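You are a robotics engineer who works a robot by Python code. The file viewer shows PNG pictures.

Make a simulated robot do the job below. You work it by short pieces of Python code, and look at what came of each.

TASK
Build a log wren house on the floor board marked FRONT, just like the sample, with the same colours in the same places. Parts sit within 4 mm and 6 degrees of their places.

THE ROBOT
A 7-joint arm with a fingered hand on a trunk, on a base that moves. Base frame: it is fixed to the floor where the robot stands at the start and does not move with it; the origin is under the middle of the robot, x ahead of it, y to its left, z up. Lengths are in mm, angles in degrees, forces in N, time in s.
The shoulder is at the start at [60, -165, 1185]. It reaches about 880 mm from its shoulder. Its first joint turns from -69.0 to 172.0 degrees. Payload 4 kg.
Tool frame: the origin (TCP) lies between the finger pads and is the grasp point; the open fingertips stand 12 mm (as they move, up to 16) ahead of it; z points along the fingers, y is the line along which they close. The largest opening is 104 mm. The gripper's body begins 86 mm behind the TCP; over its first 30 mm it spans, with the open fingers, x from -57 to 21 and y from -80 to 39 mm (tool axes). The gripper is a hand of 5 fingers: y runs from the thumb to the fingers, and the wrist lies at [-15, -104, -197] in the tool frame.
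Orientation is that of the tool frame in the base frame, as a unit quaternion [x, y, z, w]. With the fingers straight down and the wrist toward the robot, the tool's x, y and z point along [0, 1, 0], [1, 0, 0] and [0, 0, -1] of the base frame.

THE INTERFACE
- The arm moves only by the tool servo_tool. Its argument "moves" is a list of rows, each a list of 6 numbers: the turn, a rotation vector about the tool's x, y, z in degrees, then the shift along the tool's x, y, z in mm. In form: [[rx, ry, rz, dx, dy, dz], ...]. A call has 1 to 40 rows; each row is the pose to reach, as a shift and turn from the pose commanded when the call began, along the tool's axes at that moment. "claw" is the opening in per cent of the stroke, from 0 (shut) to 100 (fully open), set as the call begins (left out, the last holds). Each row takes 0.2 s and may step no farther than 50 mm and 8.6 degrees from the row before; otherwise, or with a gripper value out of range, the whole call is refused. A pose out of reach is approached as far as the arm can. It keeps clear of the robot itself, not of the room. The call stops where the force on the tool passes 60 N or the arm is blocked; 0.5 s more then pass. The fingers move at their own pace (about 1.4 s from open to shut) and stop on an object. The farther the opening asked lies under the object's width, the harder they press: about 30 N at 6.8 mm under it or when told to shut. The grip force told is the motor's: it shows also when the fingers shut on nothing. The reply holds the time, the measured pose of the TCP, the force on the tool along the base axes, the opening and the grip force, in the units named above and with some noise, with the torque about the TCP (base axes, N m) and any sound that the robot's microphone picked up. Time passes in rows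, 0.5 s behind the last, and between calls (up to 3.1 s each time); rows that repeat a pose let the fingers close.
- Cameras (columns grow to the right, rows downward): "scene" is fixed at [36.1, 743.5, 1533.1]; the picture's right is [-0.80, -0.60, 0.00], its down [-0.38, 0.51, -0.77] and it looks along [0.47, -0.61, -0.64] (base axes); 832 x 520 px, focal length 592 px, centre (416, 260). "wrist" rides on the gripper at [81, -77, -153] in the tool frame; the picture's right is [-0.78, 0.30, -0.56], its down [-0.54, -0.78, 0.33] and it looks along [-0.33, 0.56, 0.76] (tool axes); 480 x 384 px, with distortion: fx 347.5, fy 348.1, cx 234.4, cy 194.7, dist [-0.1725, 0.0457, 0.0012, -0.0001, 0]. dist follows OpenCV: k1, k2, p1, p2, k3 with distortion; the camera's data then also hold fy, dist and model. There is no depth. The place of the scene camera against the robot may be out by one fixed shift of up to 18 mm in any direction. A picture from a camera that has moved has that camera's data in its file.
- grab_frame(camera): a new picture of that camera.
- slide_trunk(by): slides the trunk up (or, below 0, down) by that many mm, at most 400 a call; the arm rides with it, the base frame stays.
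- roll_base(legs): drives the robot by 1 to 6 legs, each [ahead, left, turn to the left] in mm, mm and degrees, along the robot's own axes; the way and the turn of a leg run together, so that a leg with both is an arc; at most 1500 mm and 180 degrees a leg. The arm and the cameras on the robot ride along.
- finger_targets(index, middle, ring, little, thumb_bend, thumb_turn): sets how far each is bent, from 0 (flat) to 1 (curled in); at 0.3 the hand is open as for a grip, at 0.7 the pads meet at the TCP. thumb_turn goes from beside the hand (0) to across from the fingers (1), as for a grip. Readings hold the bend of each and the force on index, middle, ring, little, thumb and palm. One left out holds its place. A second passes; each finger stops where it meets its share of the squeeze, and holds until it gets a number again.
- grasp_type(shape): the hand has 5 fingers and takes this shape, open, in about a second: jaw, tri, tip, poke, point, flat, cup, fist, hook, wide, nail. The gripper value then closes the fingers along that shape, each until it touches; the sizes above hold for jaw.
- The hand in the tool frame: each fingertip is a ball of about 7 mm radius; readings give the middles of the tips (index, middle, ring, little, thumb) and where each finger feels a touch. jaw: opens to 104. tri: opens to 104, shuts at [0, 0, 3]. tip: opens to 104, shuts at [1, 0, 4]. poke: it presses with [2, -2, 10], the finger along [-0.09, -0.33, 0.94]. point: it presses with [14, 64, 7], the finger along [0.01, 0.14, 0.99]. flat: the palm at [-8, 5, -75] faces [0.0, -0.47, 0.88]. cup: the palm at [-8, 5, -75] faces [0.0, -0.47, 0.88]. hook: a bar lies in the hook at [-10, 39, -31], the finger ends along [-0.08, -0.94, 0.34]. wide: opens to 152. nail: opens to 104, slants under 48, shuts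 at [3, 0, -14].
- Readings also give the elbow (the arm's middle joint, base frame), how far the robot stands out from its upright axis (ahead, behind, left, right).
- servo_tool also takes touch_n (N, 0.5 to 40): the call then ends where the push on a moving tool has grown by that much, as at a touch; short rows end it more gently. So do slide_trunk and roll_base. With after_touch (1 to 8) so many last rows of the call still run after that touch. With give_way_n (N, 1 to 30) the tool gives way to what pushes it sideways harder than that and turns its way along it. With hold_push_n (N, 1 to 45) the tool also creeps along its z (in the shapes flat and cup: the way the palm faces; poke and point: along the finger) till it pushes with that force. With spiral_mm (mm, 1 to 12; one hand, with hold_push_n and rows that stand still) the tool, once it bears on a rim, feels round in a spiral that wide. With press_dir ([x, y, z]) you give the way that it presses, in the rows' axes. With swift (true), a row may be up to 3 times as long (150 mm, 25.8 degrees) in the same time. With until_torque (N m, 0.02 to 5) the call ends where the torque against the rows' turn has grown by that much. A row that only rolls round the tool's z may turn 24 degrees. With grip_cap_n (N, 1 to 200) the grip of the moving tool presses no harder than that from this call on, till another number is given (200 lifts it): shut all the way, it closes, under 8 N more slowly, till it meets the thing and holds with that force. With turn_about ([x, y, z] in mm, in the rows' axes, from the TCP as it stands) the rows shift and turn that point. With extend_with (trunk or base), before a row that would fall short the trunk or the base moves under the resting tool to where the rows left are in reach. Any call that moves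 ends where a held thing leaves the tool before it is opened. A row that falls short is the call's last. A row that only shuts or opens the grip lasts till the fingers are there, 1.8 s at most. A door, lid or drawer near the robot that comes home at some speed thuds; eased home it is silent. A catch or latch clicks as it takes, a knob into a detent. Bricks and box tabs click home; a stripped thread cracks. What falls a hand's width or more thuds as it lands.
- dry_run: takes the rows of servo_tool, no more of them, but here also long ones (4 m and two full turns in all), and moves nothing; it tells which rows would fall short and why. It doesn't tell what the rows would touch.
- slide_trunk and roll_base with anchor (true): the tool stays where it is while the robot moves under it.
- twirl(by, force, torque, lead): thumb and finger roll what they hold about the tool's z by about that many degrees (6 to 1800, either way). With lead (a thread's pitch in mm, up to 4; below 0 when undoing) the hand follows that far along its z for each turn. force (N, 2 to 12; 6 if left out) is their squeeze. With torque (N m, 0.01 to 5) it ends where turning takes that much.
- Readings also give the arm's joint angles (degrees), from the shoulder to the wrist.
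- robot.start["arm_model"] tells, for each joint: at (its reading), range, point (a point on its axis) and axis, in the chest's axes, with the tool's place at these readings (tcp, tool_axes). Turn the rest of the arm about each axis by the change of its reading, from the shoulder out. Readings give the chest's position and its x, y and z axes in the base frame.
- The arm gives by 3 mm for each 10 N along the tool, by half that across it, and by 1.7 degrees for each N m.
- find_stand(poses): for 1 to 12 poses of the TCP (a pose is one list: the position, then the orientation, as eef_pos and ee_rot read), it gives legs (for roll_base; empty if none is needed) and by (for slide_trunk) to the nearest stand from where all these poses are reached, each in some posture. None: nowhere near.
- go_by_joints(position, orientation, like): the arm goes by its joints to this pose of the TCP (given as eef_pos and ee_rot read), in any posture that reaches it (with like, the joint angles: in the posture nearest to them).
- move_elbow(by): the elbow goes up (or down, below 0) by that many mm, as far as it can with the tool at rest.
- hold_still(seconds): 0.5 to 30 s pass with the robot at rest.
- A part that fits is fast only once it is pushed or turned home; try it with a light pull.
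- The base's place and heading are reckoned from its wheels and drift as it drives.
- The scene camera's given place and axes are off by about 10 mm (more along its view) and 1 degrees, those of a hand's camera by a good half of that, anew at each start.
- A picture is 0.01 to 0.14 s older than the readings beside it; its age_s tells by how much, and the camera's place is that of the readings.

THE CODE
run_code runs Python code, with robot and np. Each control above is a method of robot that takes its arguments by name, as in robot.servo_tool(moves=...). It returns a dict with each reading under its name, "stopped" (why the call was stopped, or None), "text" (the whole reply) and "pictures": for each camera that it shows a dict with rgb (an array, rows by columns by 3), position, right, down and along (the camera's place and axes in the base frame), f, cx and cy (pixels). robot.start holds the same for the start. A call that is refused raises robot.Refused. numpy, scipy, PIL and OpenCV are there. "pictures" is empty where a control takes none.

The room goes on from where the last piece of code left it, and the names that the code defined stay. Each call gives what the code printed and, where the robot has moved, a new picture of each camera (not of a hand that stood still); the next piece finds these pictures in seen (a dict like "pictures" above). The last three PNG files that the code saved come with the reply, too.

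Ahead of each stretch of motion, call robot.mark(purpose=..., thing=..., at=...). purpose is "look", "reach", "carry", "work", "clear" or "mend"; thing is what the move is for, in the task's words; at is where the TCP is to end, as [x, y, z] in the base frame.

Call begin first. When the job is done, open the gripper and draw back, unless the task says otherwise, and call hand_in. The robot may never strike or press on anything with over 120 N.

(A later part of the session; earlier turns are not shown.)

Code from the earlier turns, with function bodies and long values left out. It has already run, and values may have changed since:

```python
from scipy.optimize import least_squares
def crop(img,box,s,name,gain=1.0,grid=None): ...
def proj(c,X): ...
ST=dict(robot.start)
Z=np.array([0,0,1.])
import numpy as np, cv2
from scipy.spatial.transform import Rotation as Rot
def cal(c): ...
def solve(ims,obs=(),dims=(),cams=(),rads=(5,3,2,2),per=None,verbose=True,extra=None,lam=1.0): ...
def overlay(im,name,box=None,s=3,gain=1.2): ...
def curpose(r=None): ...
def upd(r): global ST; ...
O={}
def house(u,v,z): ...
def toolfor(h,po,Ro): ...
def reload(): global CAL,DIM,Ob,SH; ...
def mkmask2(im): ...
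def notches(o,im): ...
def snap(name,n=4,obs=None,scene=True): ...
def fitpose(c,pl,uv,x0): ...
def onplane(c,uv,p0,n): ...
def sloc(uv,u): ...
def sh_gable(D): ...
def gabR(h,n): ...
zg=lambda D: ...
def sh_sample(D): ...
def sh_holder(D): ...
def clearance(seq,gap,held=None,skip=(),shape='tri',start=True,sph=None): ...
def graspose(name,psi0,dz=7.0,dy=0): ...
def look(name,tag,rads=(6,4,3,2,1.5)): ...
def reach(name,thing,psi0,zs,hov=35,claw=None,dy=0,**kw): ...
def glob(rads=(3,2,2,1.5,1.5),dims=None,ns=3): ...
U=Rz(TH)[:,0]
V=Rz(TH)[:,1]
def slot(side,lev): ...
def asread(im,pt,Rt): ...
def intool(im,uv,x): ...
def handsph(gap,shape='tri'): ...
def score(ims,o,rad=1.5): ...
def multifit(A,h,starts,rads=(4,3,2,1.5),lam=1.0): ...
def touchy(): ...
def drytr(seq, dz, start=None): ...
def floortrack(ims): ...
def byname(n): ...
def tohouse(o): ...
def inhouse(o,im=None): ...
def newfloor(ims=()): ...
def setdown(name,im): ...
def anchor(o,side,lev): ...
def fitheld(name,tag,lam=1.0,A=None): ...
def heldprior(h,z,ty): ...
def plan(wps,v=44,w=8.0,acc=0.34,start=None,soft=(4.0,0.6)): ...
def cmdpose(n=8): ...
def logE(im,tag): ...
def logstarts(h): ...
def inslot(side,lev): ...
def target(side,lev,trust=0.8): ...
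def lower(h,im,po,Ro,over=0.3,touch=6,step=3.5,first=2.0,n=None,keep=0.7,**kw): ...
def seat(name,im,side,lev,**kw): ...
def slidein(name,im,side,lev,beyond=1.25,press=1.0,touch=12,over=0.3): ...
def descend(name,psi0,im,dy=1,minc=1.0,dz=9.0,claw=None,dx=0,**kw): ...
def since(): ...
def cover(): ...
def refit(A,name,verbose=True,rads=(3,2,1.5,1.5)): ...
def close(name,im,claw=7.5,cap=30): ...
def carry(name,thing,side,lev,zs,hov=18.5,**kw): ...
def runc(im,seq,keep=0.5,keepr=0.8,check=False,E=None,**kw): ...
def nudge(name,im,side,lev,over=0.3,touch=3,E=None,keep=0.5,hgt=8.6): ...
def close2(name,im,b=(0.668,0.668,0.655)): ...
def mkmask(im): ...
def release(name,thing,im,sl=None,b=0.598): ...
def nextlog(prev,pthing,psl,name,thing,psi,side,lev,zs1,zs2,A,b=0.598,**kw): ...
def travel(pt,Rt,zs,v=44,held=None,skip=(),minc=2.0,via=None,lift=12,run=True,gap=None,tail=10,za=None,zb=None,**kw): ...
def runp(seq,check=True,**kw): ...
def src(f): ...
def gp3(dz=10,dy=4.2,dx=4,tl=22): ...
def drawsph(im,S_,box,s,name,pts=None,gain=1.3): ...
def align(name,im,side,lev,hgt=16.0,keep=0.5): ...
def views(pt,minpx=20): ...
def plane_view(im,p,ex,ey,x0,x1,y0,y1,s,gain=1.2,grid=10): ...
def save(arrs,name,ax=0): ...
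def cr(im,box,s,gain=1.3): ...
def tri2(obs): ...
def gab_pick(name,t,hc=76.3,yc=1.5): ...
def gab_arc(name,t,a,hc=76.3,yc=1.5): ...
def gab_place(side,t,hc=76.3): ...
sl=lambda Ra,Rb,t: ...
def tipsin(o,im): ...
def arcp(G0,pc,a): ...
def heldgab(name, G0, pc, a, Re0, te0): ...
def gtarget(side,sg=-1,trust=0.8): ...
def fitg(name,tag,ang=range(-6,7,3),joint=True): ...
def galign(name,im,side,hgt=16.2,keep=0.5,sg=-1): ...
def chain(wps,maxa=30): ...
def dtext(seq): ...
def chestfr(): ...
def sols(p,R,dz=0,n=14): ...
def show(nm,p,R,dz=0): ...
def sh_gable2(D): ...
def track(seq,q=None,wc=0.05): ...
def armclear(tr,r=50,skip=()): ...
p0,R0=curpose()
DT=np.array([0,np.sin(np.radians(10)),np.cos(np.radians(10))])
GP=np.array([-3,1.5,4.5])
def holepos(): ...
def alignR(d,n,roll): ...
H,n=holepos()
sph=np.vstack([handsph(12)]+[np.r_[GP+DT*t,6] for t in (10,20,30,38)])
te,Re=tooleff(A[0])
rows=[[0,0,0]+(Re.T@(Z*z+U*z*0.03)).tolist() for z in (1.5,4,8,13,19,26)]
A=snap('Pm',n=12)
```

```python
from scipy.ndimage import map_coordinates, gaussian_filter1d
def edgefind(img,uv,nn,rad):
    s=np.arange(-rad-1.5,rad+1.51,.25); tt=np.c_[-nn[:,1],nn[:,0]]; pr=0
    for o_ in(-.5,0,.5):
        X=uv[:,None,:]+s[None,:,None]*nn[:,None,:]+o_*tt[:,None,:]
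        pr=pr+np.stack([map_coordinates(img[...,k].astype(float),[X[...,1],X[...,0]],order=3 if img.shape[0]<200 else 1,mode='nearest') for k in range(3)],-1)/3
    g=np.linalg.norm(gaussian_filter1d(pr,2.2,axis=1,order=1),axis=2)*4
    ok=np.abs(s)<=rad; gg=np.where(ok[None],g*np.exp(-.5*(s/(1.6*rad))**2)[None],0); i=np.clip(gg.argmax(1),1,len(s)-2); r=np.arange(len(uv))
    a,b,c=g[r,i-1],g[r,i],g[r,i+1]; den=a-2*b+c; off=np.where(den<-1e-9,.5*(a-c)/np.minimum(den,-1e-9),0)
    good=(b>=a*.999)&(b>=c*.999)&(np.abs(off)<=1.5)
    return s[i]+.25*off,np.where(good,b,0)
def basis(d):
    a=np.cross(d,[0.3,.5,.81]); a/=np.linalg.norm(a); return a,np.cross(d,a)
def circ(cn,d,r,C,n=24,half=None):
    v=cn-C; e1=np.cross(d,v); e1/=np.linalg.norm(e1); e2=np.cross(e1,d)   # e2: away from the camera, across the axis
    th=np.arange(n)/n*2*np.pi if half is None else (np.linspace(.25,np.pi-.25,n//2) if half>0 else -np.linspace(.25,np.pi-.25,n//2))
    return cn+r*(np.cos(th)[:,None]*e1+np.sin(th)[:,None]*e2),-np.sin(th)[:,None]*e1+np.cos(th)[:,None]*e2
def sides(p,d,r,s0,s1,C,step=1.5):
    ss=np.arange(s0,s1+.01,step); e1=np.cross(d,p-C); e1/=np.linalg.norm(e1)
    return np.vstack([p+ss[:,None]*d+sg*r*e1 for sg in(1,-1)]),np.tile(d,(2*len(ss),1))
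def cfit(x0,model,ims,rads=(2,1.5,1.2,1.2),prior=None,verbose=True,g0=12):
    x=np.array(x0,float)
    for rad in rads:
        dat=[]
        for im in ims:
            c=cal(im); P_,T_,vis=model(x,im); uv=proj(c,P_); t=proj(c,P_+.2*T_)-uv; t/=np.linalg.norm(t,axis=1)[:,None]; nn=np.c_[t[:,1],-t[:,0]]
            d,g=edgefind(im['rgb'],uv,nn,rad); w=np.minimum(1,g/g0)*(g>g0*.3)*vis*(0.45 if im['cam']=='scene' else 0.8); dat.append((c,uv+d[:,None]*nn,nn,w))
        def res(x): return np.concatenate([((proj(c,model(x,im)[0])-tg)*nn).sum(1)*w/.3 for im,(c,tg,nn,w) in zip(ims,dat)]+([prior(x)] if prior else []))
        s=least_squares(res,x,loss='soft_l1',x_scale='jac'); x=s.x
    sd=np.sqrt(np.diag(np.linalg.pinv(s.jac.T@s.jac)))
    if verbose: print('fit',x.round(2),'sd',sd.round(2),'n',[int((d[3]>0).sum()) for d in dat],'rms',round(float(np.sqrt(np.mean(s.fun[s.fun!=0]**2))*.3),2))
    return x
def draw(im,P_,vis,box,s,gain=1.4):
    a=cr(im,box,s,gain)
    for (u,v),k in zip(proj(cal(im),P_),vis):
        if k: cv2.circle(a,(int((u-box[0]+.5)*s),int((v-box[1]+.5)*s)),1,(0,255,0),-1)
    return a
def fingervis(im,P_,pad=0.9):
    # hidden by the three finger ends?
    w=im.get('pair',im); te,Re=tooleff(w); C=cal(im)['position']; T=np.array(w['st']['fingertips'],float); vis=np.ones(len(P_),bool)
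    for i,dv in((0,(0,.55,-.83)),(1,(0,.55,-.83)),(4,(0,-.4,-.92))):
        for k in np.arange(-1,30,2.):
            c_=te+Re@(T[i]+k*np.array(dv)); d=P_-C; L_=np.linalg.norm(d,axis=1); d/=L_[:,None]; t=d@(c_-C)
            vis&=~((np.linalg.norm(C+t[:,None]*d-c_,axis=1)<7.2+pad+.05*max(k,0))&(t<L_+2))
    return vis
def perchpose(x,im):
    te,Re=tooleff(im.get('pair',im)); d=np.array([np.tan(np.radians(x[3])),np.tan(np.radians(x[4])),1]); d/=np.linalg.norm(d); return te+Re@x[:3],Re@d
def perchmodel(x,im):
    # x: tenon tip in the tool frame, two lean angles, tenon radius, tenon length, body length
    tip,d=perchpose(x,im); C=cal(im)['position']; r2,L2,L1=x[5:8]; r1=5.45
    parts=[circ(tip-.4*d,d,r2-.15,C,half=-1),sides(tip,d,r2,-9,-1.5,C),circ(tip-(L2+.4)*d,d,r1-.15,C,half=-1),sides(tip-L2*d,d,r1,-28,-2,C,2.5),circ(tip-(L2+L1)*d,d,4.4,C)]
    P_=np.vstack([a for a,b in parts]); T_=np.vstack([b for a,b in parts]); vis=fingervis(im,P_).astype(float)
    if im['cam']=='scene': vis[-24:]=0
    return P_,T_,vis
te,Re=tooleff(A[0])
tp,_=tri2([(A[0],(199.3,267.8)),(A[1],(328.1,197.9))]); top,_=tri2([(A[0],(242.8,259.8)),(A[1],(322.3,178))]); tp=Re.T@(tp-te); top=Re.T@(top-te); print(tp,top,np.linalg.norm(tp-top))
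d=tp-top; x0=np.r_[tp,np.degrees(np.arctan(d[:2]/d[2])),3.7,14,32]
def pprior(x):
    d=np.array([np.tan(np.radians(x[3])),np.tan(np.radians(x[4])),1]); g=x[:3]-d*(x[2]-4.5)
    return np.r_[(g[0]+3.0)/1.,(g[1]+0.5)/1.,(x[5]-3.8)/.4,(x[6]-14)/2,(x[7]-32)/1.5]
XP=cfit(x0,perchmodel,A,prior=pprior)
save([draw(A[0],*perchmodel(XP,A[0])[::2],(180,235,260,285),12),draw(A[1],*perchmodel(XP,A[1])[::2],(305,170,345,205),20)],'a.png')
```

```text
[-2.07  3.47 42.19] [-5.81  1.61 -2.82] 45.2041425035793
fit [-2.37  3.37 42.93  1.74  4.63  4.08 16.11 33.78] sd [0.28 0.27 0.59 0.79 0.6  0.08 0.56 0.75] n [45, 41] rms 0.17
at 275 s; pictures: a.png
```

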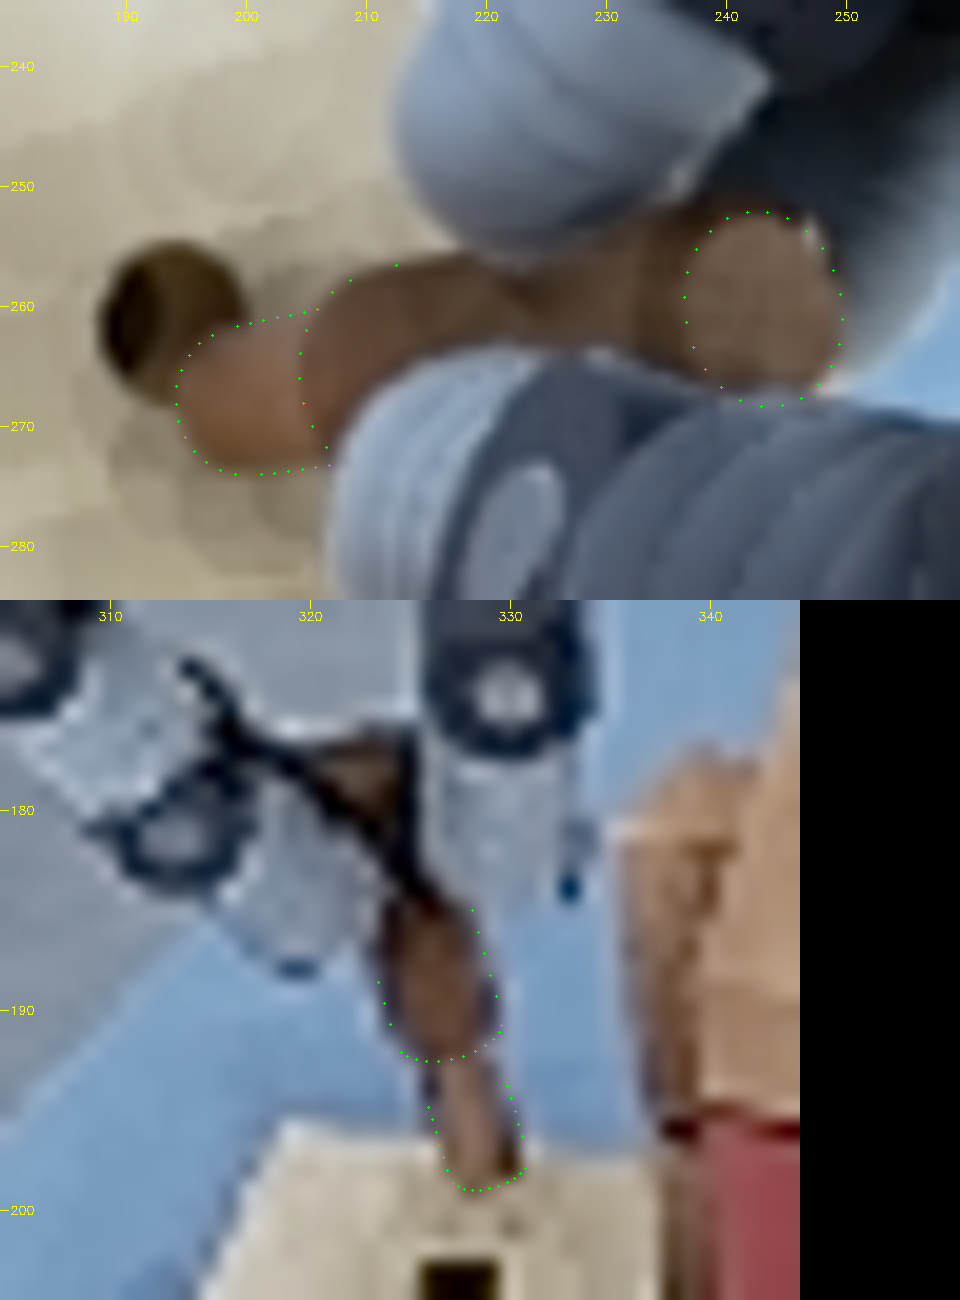

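```python
def dirof(x): d=np.array([np.tan(np.radians(x[3])),np.tan(np.radians(x[4])),1]); return d/np.linalg.norm(d)
DT=dirof(XP); p0,R0=curpose(); H,n=holepos(); ROLL=-8
sph=np.vstack([handsph(12)]+[np.r_[XP[:3]-DT*t,5.5] for t in (4,14,24,34)])
Rt=alignR(DT,n,ROLL); pt=H-n*7-Rt@XP[:3]
w=[(p0+[0,0,20],R0),(p0+[0,0,95]+5*U,R0),(house(140,-70,240),sl(R0,Rt,.22)),(house(0,-115,222),sl(R0,Rt,.55)),(house(-160,-90,170),sl(R0,Rt,.9)),(pt-n*35-5*V+[0,0,3],Rt),(pt,Rt)]
seq=plan(w,start=(p0,R0),soft=(3,.5),acc=.3); full=seq+[(pt+n*23,Rt)]
tr=track(full); cl=clearance(seq[:-3],12,skip=('holder',),sph=sph); t=dtext(full); print(len(seq),cl,armclear(tr,48),t)
assert t.startswith('every') and min(v[0] for v in cl.values())>12
runp(seq); print(ST['fingertips'],ST['finger forces'],ST['elbow'])
f=newfloor(); A=snap('Pp',n=10); solve(A,[],rads=(4,3,2),per=(0.8,0.002))
overlay(A[0],'w.png',s=2.5); overlay(A[1],'s.png',(380,110,560,260),6)
```

```text
23 {'GB': (22.0, np.float64(0.2), 24), 'GF': (23.0, np.float64(20.0), 28), 'R3': (27.9, np.float64(20.0), 28), 'B4': (32.1, np.float64(17.8), 28)} (17.9, 'GB', 0) every row is in reach
  ran 23 rows; exec err uvz [-1.1 -1.3 -0.4] [ 0.21  0.01 -0.1 ] F [0.0, -0.2, -0.8] q [  52.   87. -120.  123.  -82.  -65.   46.] 
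[[5.0, 7.4, 4.0], [-11.4, 8.9, 5.0], [-25.7, -6.9, -55.1], [-35.9, -7.9, -62.6], [0.5, -10.7, 4.3]] [1.0, 1.7, 0.0, 0.0, 2.1, 0.0] [385.9, -336.6, 1230.9]
rms {'wPp': (0.38, 173), 'sPp': (0.24, 209)}
at 280 s; pictures: scene, wrist, w.png, s.png
```

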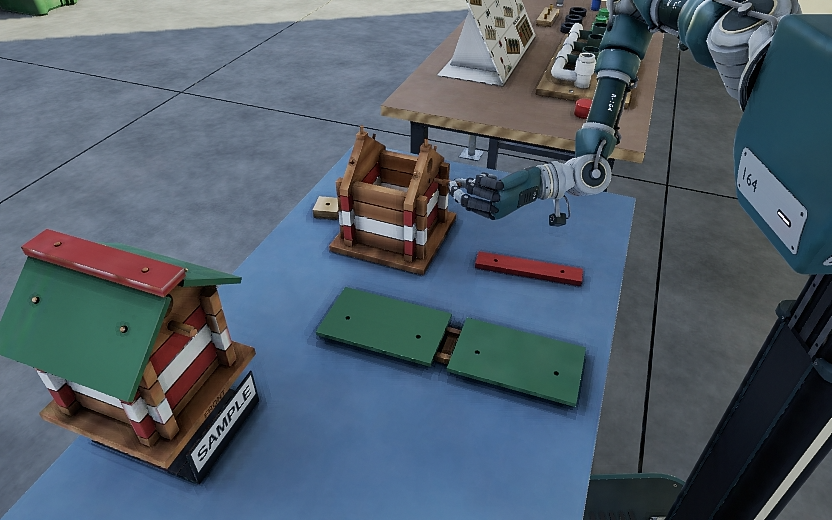

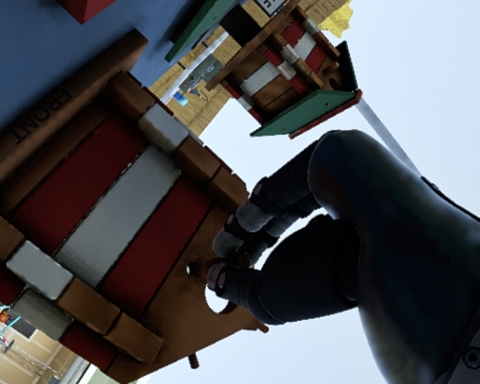

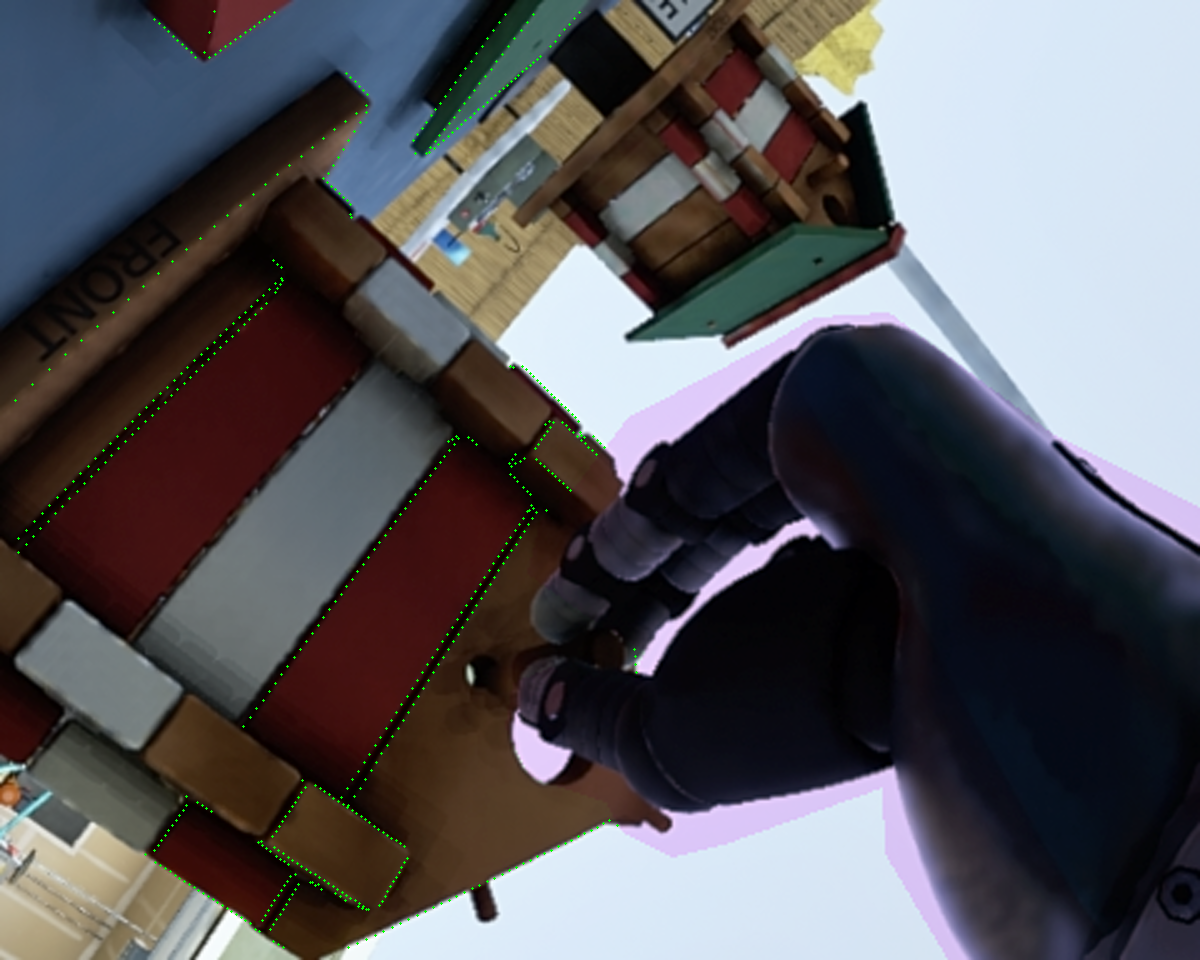

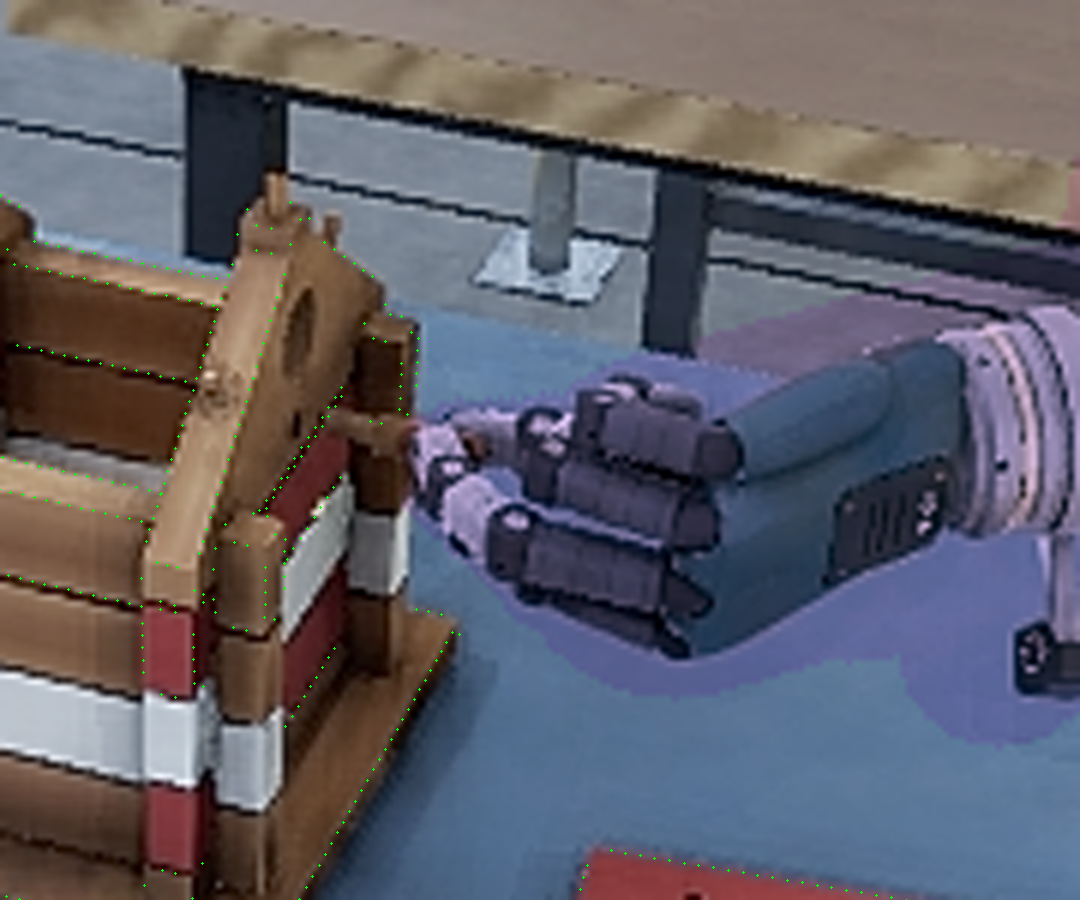

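```python
def snapf(name,n=24):
    A=snap(name,n=n); return A
def boost(im,box,s,gam=2.0,k=2.0):
    a=im['rgb'].astype(float); b=np.clip(a*k/255,0,1)**(1/gam)*255; return cr(dict(rgb=b),box,s,1.0)
def mark(a,im,P_,vis,box,s,col=(0,255,0)):
    for (u,v),k in zip(proj(cal(im),P_),vis):
        if k: cv2.circle(a,(int((u-box[0]+.5)*s),int((v-box[1]+.5)*s)),1,col,-1)
    return a
f=O['floor']; A=snap('Pp2',n=30); solve(A,[],rads=(4,3,2),per=(0.8,0.002)); solve(A,[O['GF'],f],rads=(2,1.5,1.5),per=(0.8,0.002)); print(O['GF'].p,[x.round(2) for x in notches(O['GF'],None)],f.p,f.yaw())
H,n=holepos(); bw=(175,240,260,295); bs=(420,168,460,195)
def hc(im,r=4.55): return circ(H,n,r,cal(im)['position'])[0]
a=boost(A[0],bw,12,1.5,3); b=boost(A[1],bs,25,1.2,1.4)
a2=mark(mark(a.copy(),A[0],*perchmodel(XP,A[0])[::2],bw,12),A[0],hc(A[0]),np.ones(24),bw,12,(255,255,0)); b2=mark(mark(b.copy(),A[1],*perchmodel(XP,A[1])[::2],bs,25),A[1],hc(A[1]),np.ones(24),bs,25,(255,255,0))
save([a,a2],'a.png'); save([b,b2],'b.png')
```

```text
rms {'wPp2': (0.38, 176), 'sPp2': (0.24, 209)}
rms {'wPp2': (0.29, 168), 'sPp2': (0.22, 195)}
[-59.37  -0.35 112.99] [array([-59.31, -60.35, 112.88]), array([-59.43,  59.65, 113.1 ]), array([-0., -0.,  1.])] [639.79  32.82   0.  ] 16.40997773408326
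at 280 s; pictures: a.png, b.png
```

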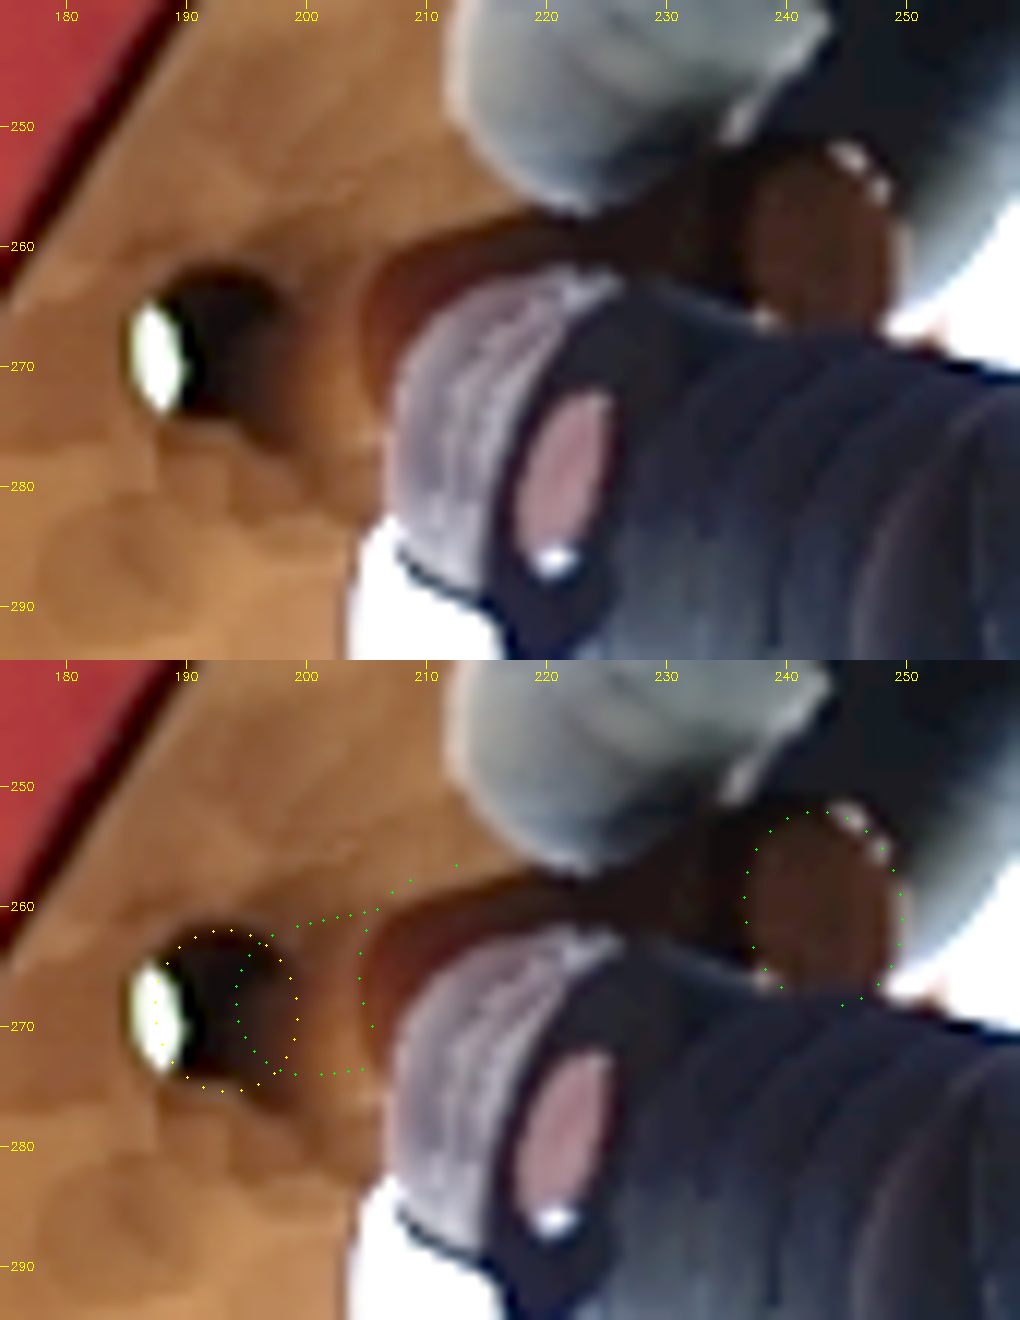

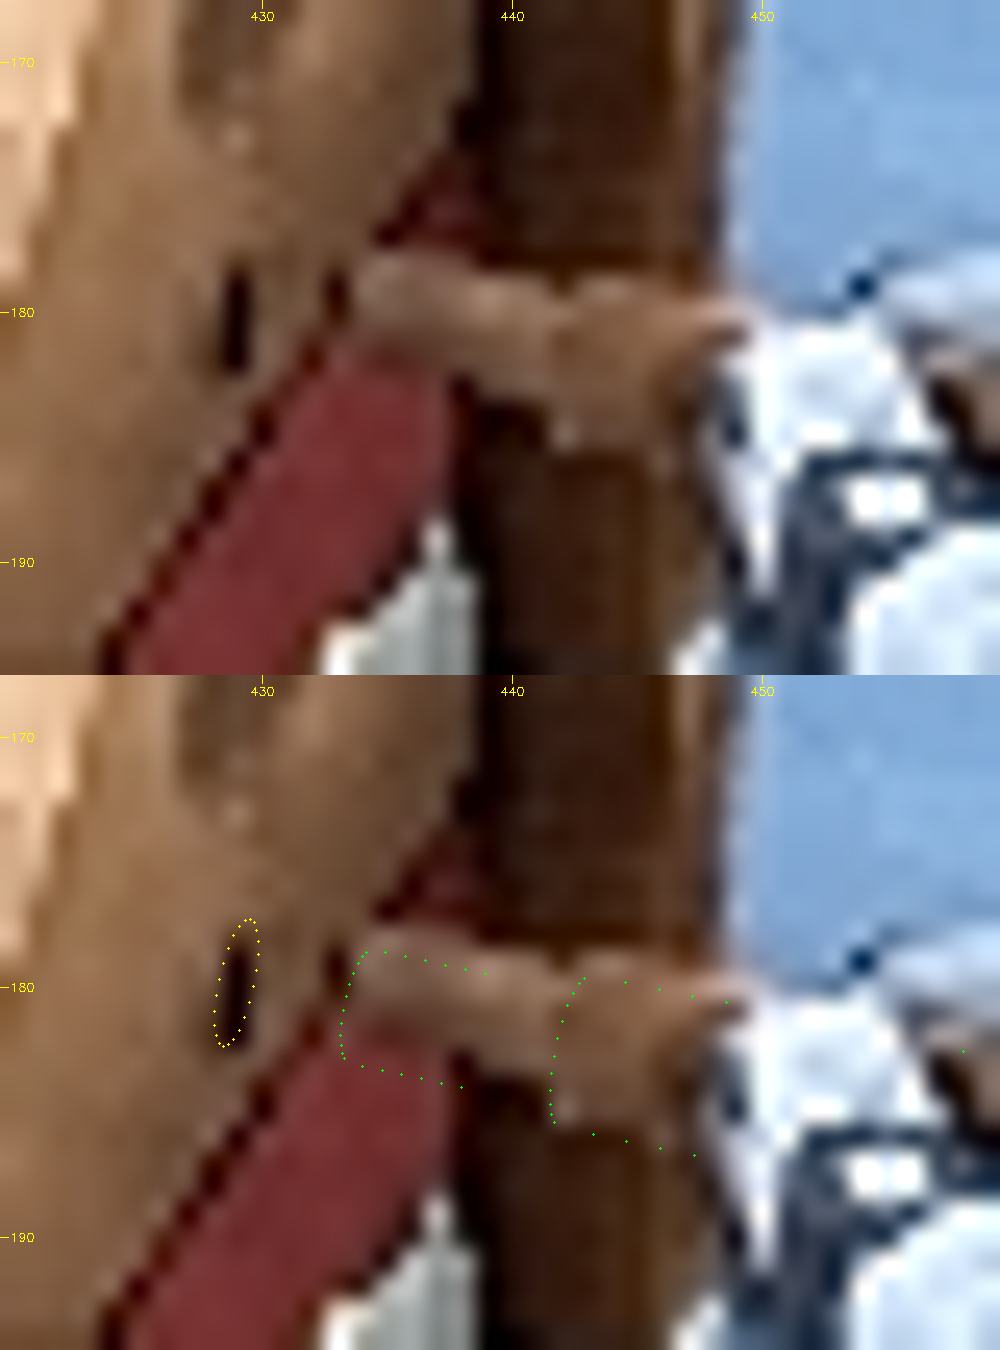

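```python
def bim(im,k=3,gam=1.5):
    q=dict(im); q['rgb']=np.clip(im['rgb'].astype(float)*k/255,0,0.75)**(1/gam)*255; return q
def holemodel(x,im):
    p,R=O['GF'].pose(im) if O['GF'].held else GFP; n_=R[:,1]*np.sign(R[:,1]@U)
    P_,T_=circ(p+x[0]*R[:,0]+x[1]*R[:,2]-8*n_,n_,x[2],cal(im)['position']); return P_,T_,HV(P_,im)
HV=lambda P_,im: np.ones(len(P_))
for nm in ('wGFs','wGFp','wGFq','wGFd','wGFr'):
    im=byname(nm); g=[o for o in im['obs'] if o.name.startswith('GF')][-1]; GFP=g.pose(im) if g.held else None
    if GFP is None: continue
    print(nm,end=' '); cfit([0,12.4,4.5],holemodel,[im])
GFP=O['GF'].pose()
B=[bim(A[0]),A[1]]
def HV(P_,im):
    if im['cam']=='scene': return np.ones(len(P_))*.7
    uv=proj(cal(im),P_); return ((uv[:,0]<194)|((uv[:,1]<263.5)&(uv[:,0]<197))).astype(float)
XH=cfit([0,11.6,4.55],holemodel,B,prior=lambda x:np.r_[(x[2]-4.55)/.1])
def pprior(x):
    d=np.array([np.tan(np.radians(x[3])),np.tan(np.radians(x[4])),1]); g=x[:3]-d*(x[2]-4.5)
    return np.r_[(g[0]+3.4)/.7,(g[1]-0.2)/.7,(x[5]-4.02)/.05,(x[6]-16.1)/.3,(x[7]-33.8)/.3,(x[2]-43)/.8]
x0=XP+np.r_[-1.2,-1.8,0,-1.5,-2.5,0,0,0]
XP2=cfit(x0,perchmodel,B,prior=pprior,g0=8)
a2=mark(mark(a.copy(),A[0],*perchmodel(XP2,A[0])[::2],bw,12),A[0],*holemodel(XH,A[0])[::2],bw,12,(255,255,0)); b2=mark(mark(b.copy(),A[1],*perchmodel(XP2,A[1])[::2],bs,25),A[1],*holemodel(XH,A[1])[::2],bs,25,(255,255,0))
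save([a2,b2],'a.png')
def rel(x,xh,im):
    tip,d=perchpose(x,im); p,R=GFP; n_=R[:,1]*np.sign(R[:,1]@U); Hh=p+xh[0]*R[:,0]+xh[1]*R[:,2]-8*n_; F=np.array([n_,np.cross(Z,n_),Z]); return (F@(tip-Hh)).round(2),np.degrees(F@d)[1:].round(1),Hh,n_
print(rel(XP2,XH,A[0])[:2])
```

```text
wGFs fit [ 0.09 12.56  4.41] sd [0.11 0.13 0.08] n [22] rms 0.16
wGFp fit [ 0.25 12.39  4.58] sd [0.09 0.11 0.07] n [24] rms 0.06
wGFq fit [ 0.15 12.23  4.51] sd [0.1  0.12 0.07] n [24] rms 0.08
wGFd fit [ 0.34 12.09  4.54] sd [0.1  0.13 0.08] n [21] rms 0.09
fit [ 0.42 11.17  4.54] sd [0.15 0.18 0.08] n [11, 19] rms 0.16
fit [-3.01  0.85 43.48  1.35  0.89  4.04 16.15 33.74] sd [0.16 0.15 0.28 0.32 0.29 0.05 0.25 0.28] n [38, 37] rms 0.17
(array([-8.37, -2.41,  2.26]), array([-3.5,  0.7]))
at 280 s; pictures: a.png
```

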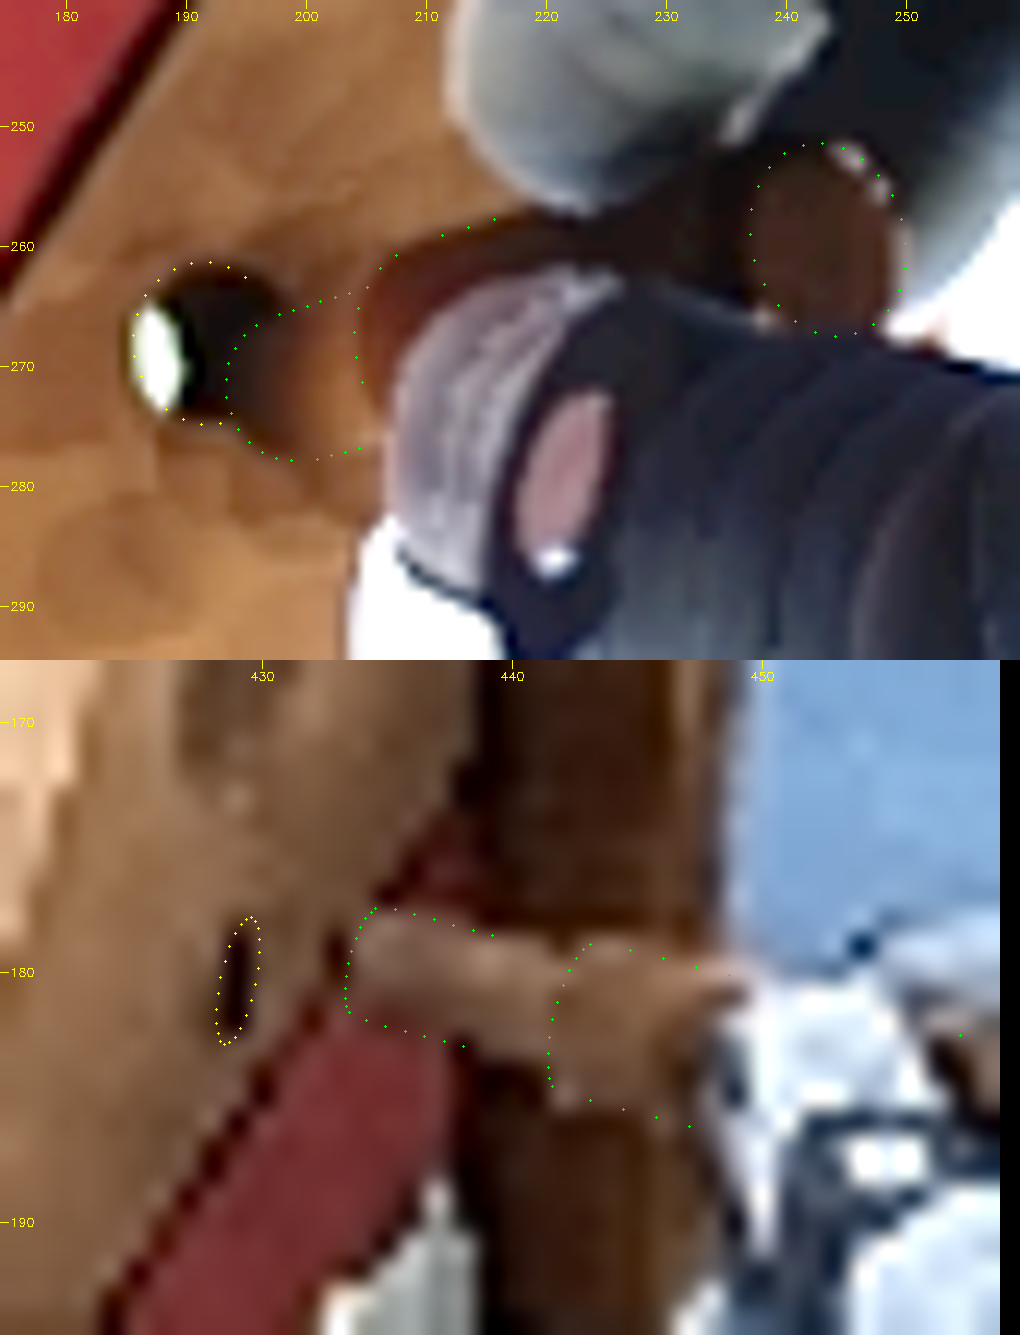

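```python
XH=np.array([0.3,11.55,4.54]); _,_,Hh,n=rel(XP2,XH,A[0]); te,Re=tooleff(A[0])
def perchtool(x,im,tipgoal,n):
    te,Re=tooleff(im); d=Re@dirof(x); ax=np.cross(d,n); Rt=Rot.from_rotvec(ax).as_matrix()@Re; return tipgoal-Rt@x[:3],Rt
pt,Rt=perchtool(XP2,A[0],Hh-2.2*n,n)
seq=plan([(pt-2.5*n,Rt),(pt,Rt)],start=(te,Re),v=3,w=1.8,acc=1,soft=None); print(len(seq))
runc(A[0],seq,keep=.5); print(ST['fingertips'],ST['finger forces'])
def plook(tag,x0,n_=30):
    global GFP,a,b
    f=O['floor']; A=snap(tag,n=n_); solve(A,[],rads=(3,2,1.5),per=(0.8,0.002)); GFP=O['GF'].pose(); logE(A[0],tag)
    B=[bim(A[0]),A[1]]; x=cfit(x0,perchmodel,B,prior=pprior,g0=8); print(rel(x,XH,A[0])[:2])
    a=boost(A[0],bw,12,1.5,3); b=boost(A[1],bs,25,1.2,1.4)
    a2=mark(mark(a.copy(),A[0],*perchmodel(x,A[0])[::2],bw,12),A[0],holemodel(XH,A[0])[0],np.ones(24),bw,12,(255,255,0)); b2=mark(mark(b.copy(),A[1],*perchmodel(x,A[1])[::2],bs,25),A[1],holemodel(XH,A[1])[0],np.ones(24),bs,25,(255,255,0))
    save([a,a2],'a.png'); save([b,b2],'b.png'); return A,x
A,XP3=plook('Pq',XP2)
```

```text
4
E wPp2 [-0.84 -0.15  0.26  0.2   0.12 -0.14 -0.21 -0.42  0.39]
  ran 4 F [0.2, 0.0, 0.3] M [-0.03, 0.01, -0.05] 
[[5.0, 7.4, 4.0], [-11.4, 8.9, 5.0], [-25.7, -6.9, -55.1], [-35.9, -7.9, -62.6], [0.5, -10.7, 4.3]] [1.1, 1.7, 0.0, 0.0, 2.1, 0.0]
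rms {'wPq': (0.31, 147), 'sPq': (0.22, 193)}
E Pq [ 0.49 -0.22 -1.51  0.09  0.11 -0.37  0.77 -0.63 -1.94]
fit [-3.2   1.2  43.35  1.19  1.82  4.06 16.05 33.68] sd [0.18 0.17 0.29 0.35 0.32 0.06 0.25 0.3 ] n [37, 32] rms 0.23
(array([-1.81, -0.1 , -1.1 ]), array([0.7, 0.1]))
at 282 s; pictures: scene, wrist, a.png, b.png
```

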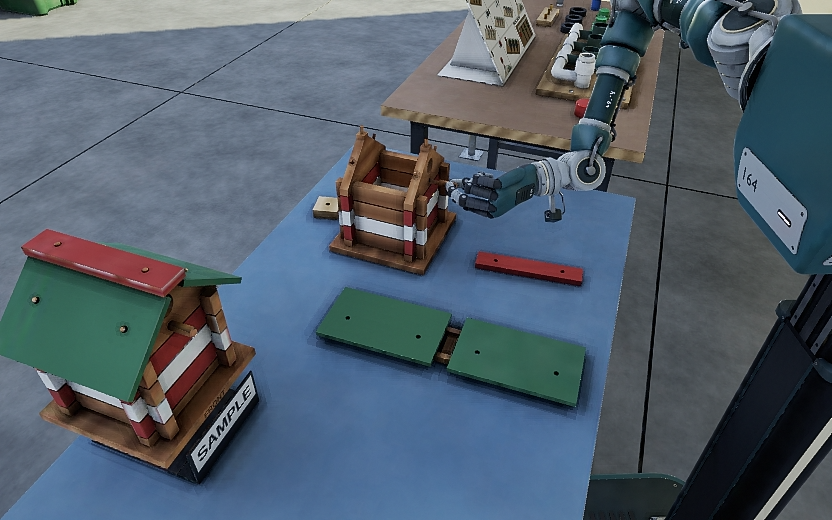

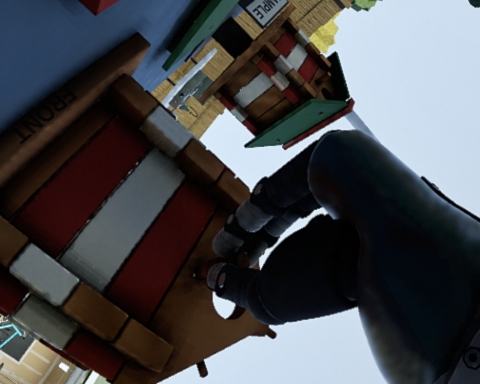

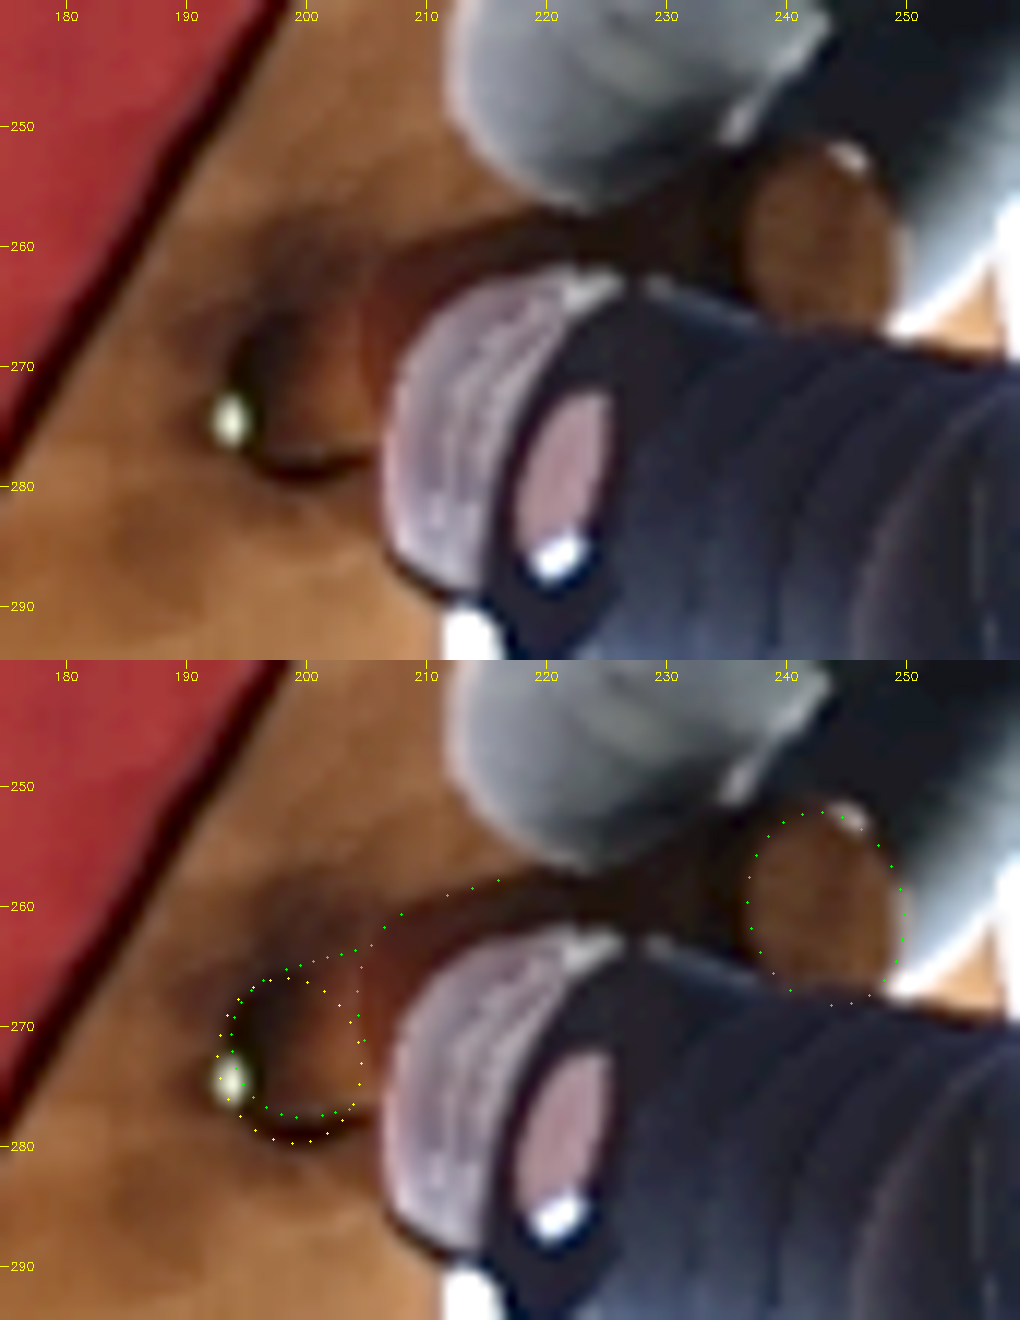

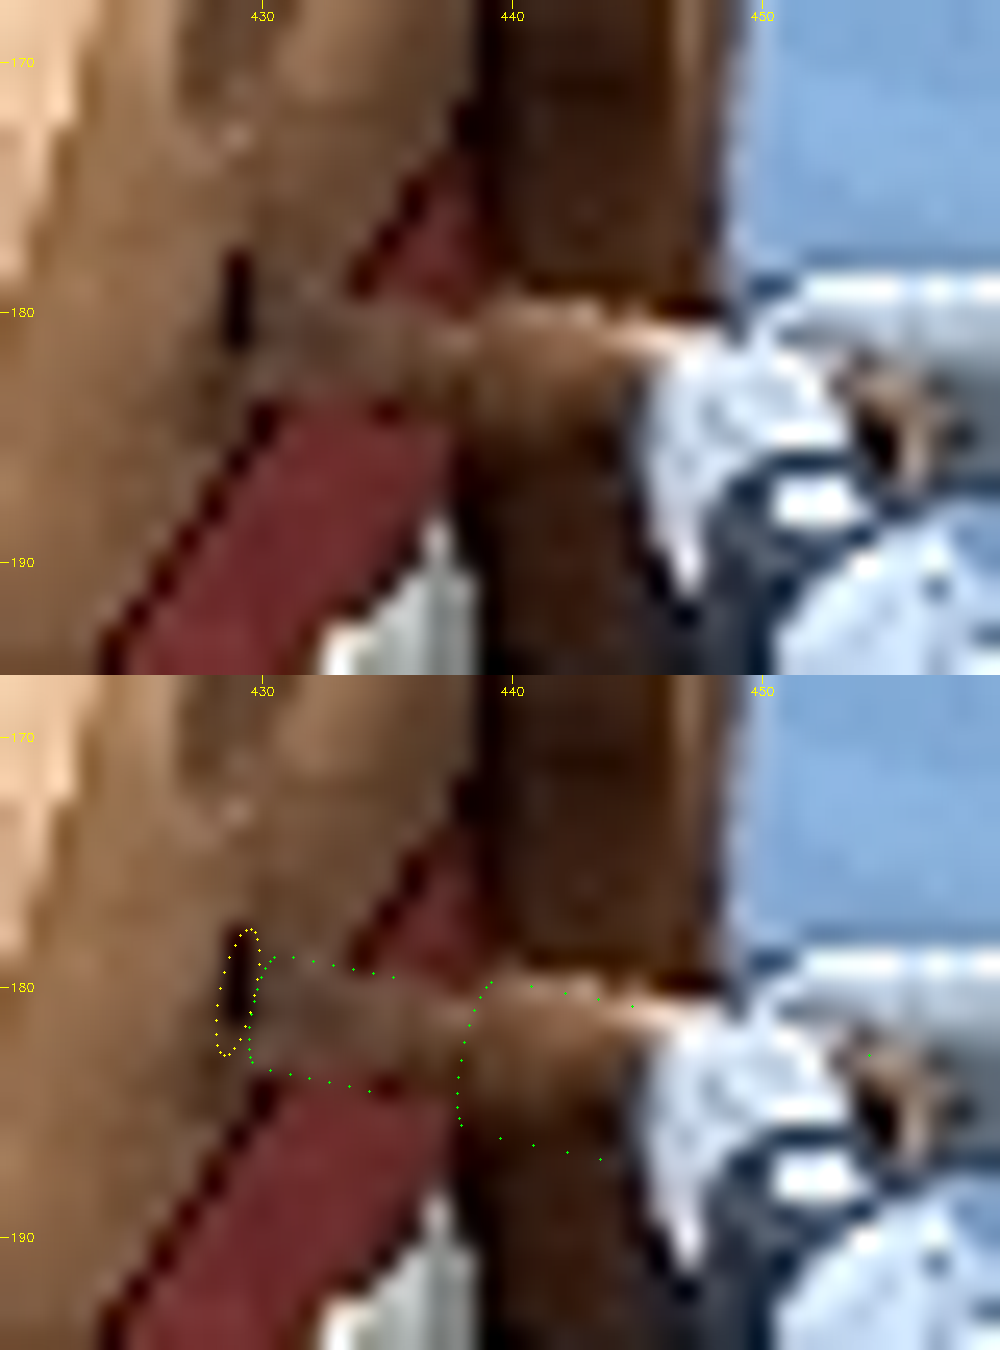

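```python
XPm=(XP2+XP3)/2; XPm[:3]=XP2[:3]*.4+XP3[:3]*.6; _,_,Hh,n=rel(XPm,XH,A[0]); print(rel(XPm,XH,A[0])[:2])
robot.mark(purpose='work',thing='perch',at=perchtool(XPm,A[0],Hh+16*n,n)[0].tolist())
seq=[perchtool(XPm,A[0],Hh+s*n+[0,0,.1],n) for s in (-1.6,-1.2,-0.3,1.2,3)]
runc(A[0],seq,keep=.55,touch_n=2); print(ST['fingertips'],ST['finger forces'],ST.get('touch'),ST.get('sound'))
A,XP4=plook('Pi',XPm)
```

```text
(array([-1.76, -0.25, -1.15]), array([0.3, 0.1]))
  ran 5 F [0.8, 0.4, -0.4] M [-0.01, -0.02, 0.0] 
[[5.0, 7.4, 4.0], [-11.4, 8.9, 5.0], [-25.7, -6.9, -55.1], [-35.9, -7.9, -62.6], [0.5, -10.7, 4.3]] [1.1, 1.8, 0.0, 0.0, 2.1, 0.0] [[1.4, 3.5, 3.4], [-8.0, 4.6, 4.5], None, None, [-1.8, -5.4, 3.9]] None
rms {'wPi': (0.32, 144), 'sPi': (0.22, 193)}
E Pi [ 0.01  0.49 -0.71  0.06  0.16 -0.05 -0.67 -0.2  -0.54]
fit [-2.64  0.75 42.76  1.8   1.77  4.06 15.51 33.71] sd [0.19 0.18 0.33 0.38 0.36 0.06 0.43 0.29] n [39, 34] rms 0.26
(array([ 1.75,  0.28, -0.26]), array([ 0.5, -0.6]))
at 284 s; pictures: scene, wrist, a.png, b.png
```

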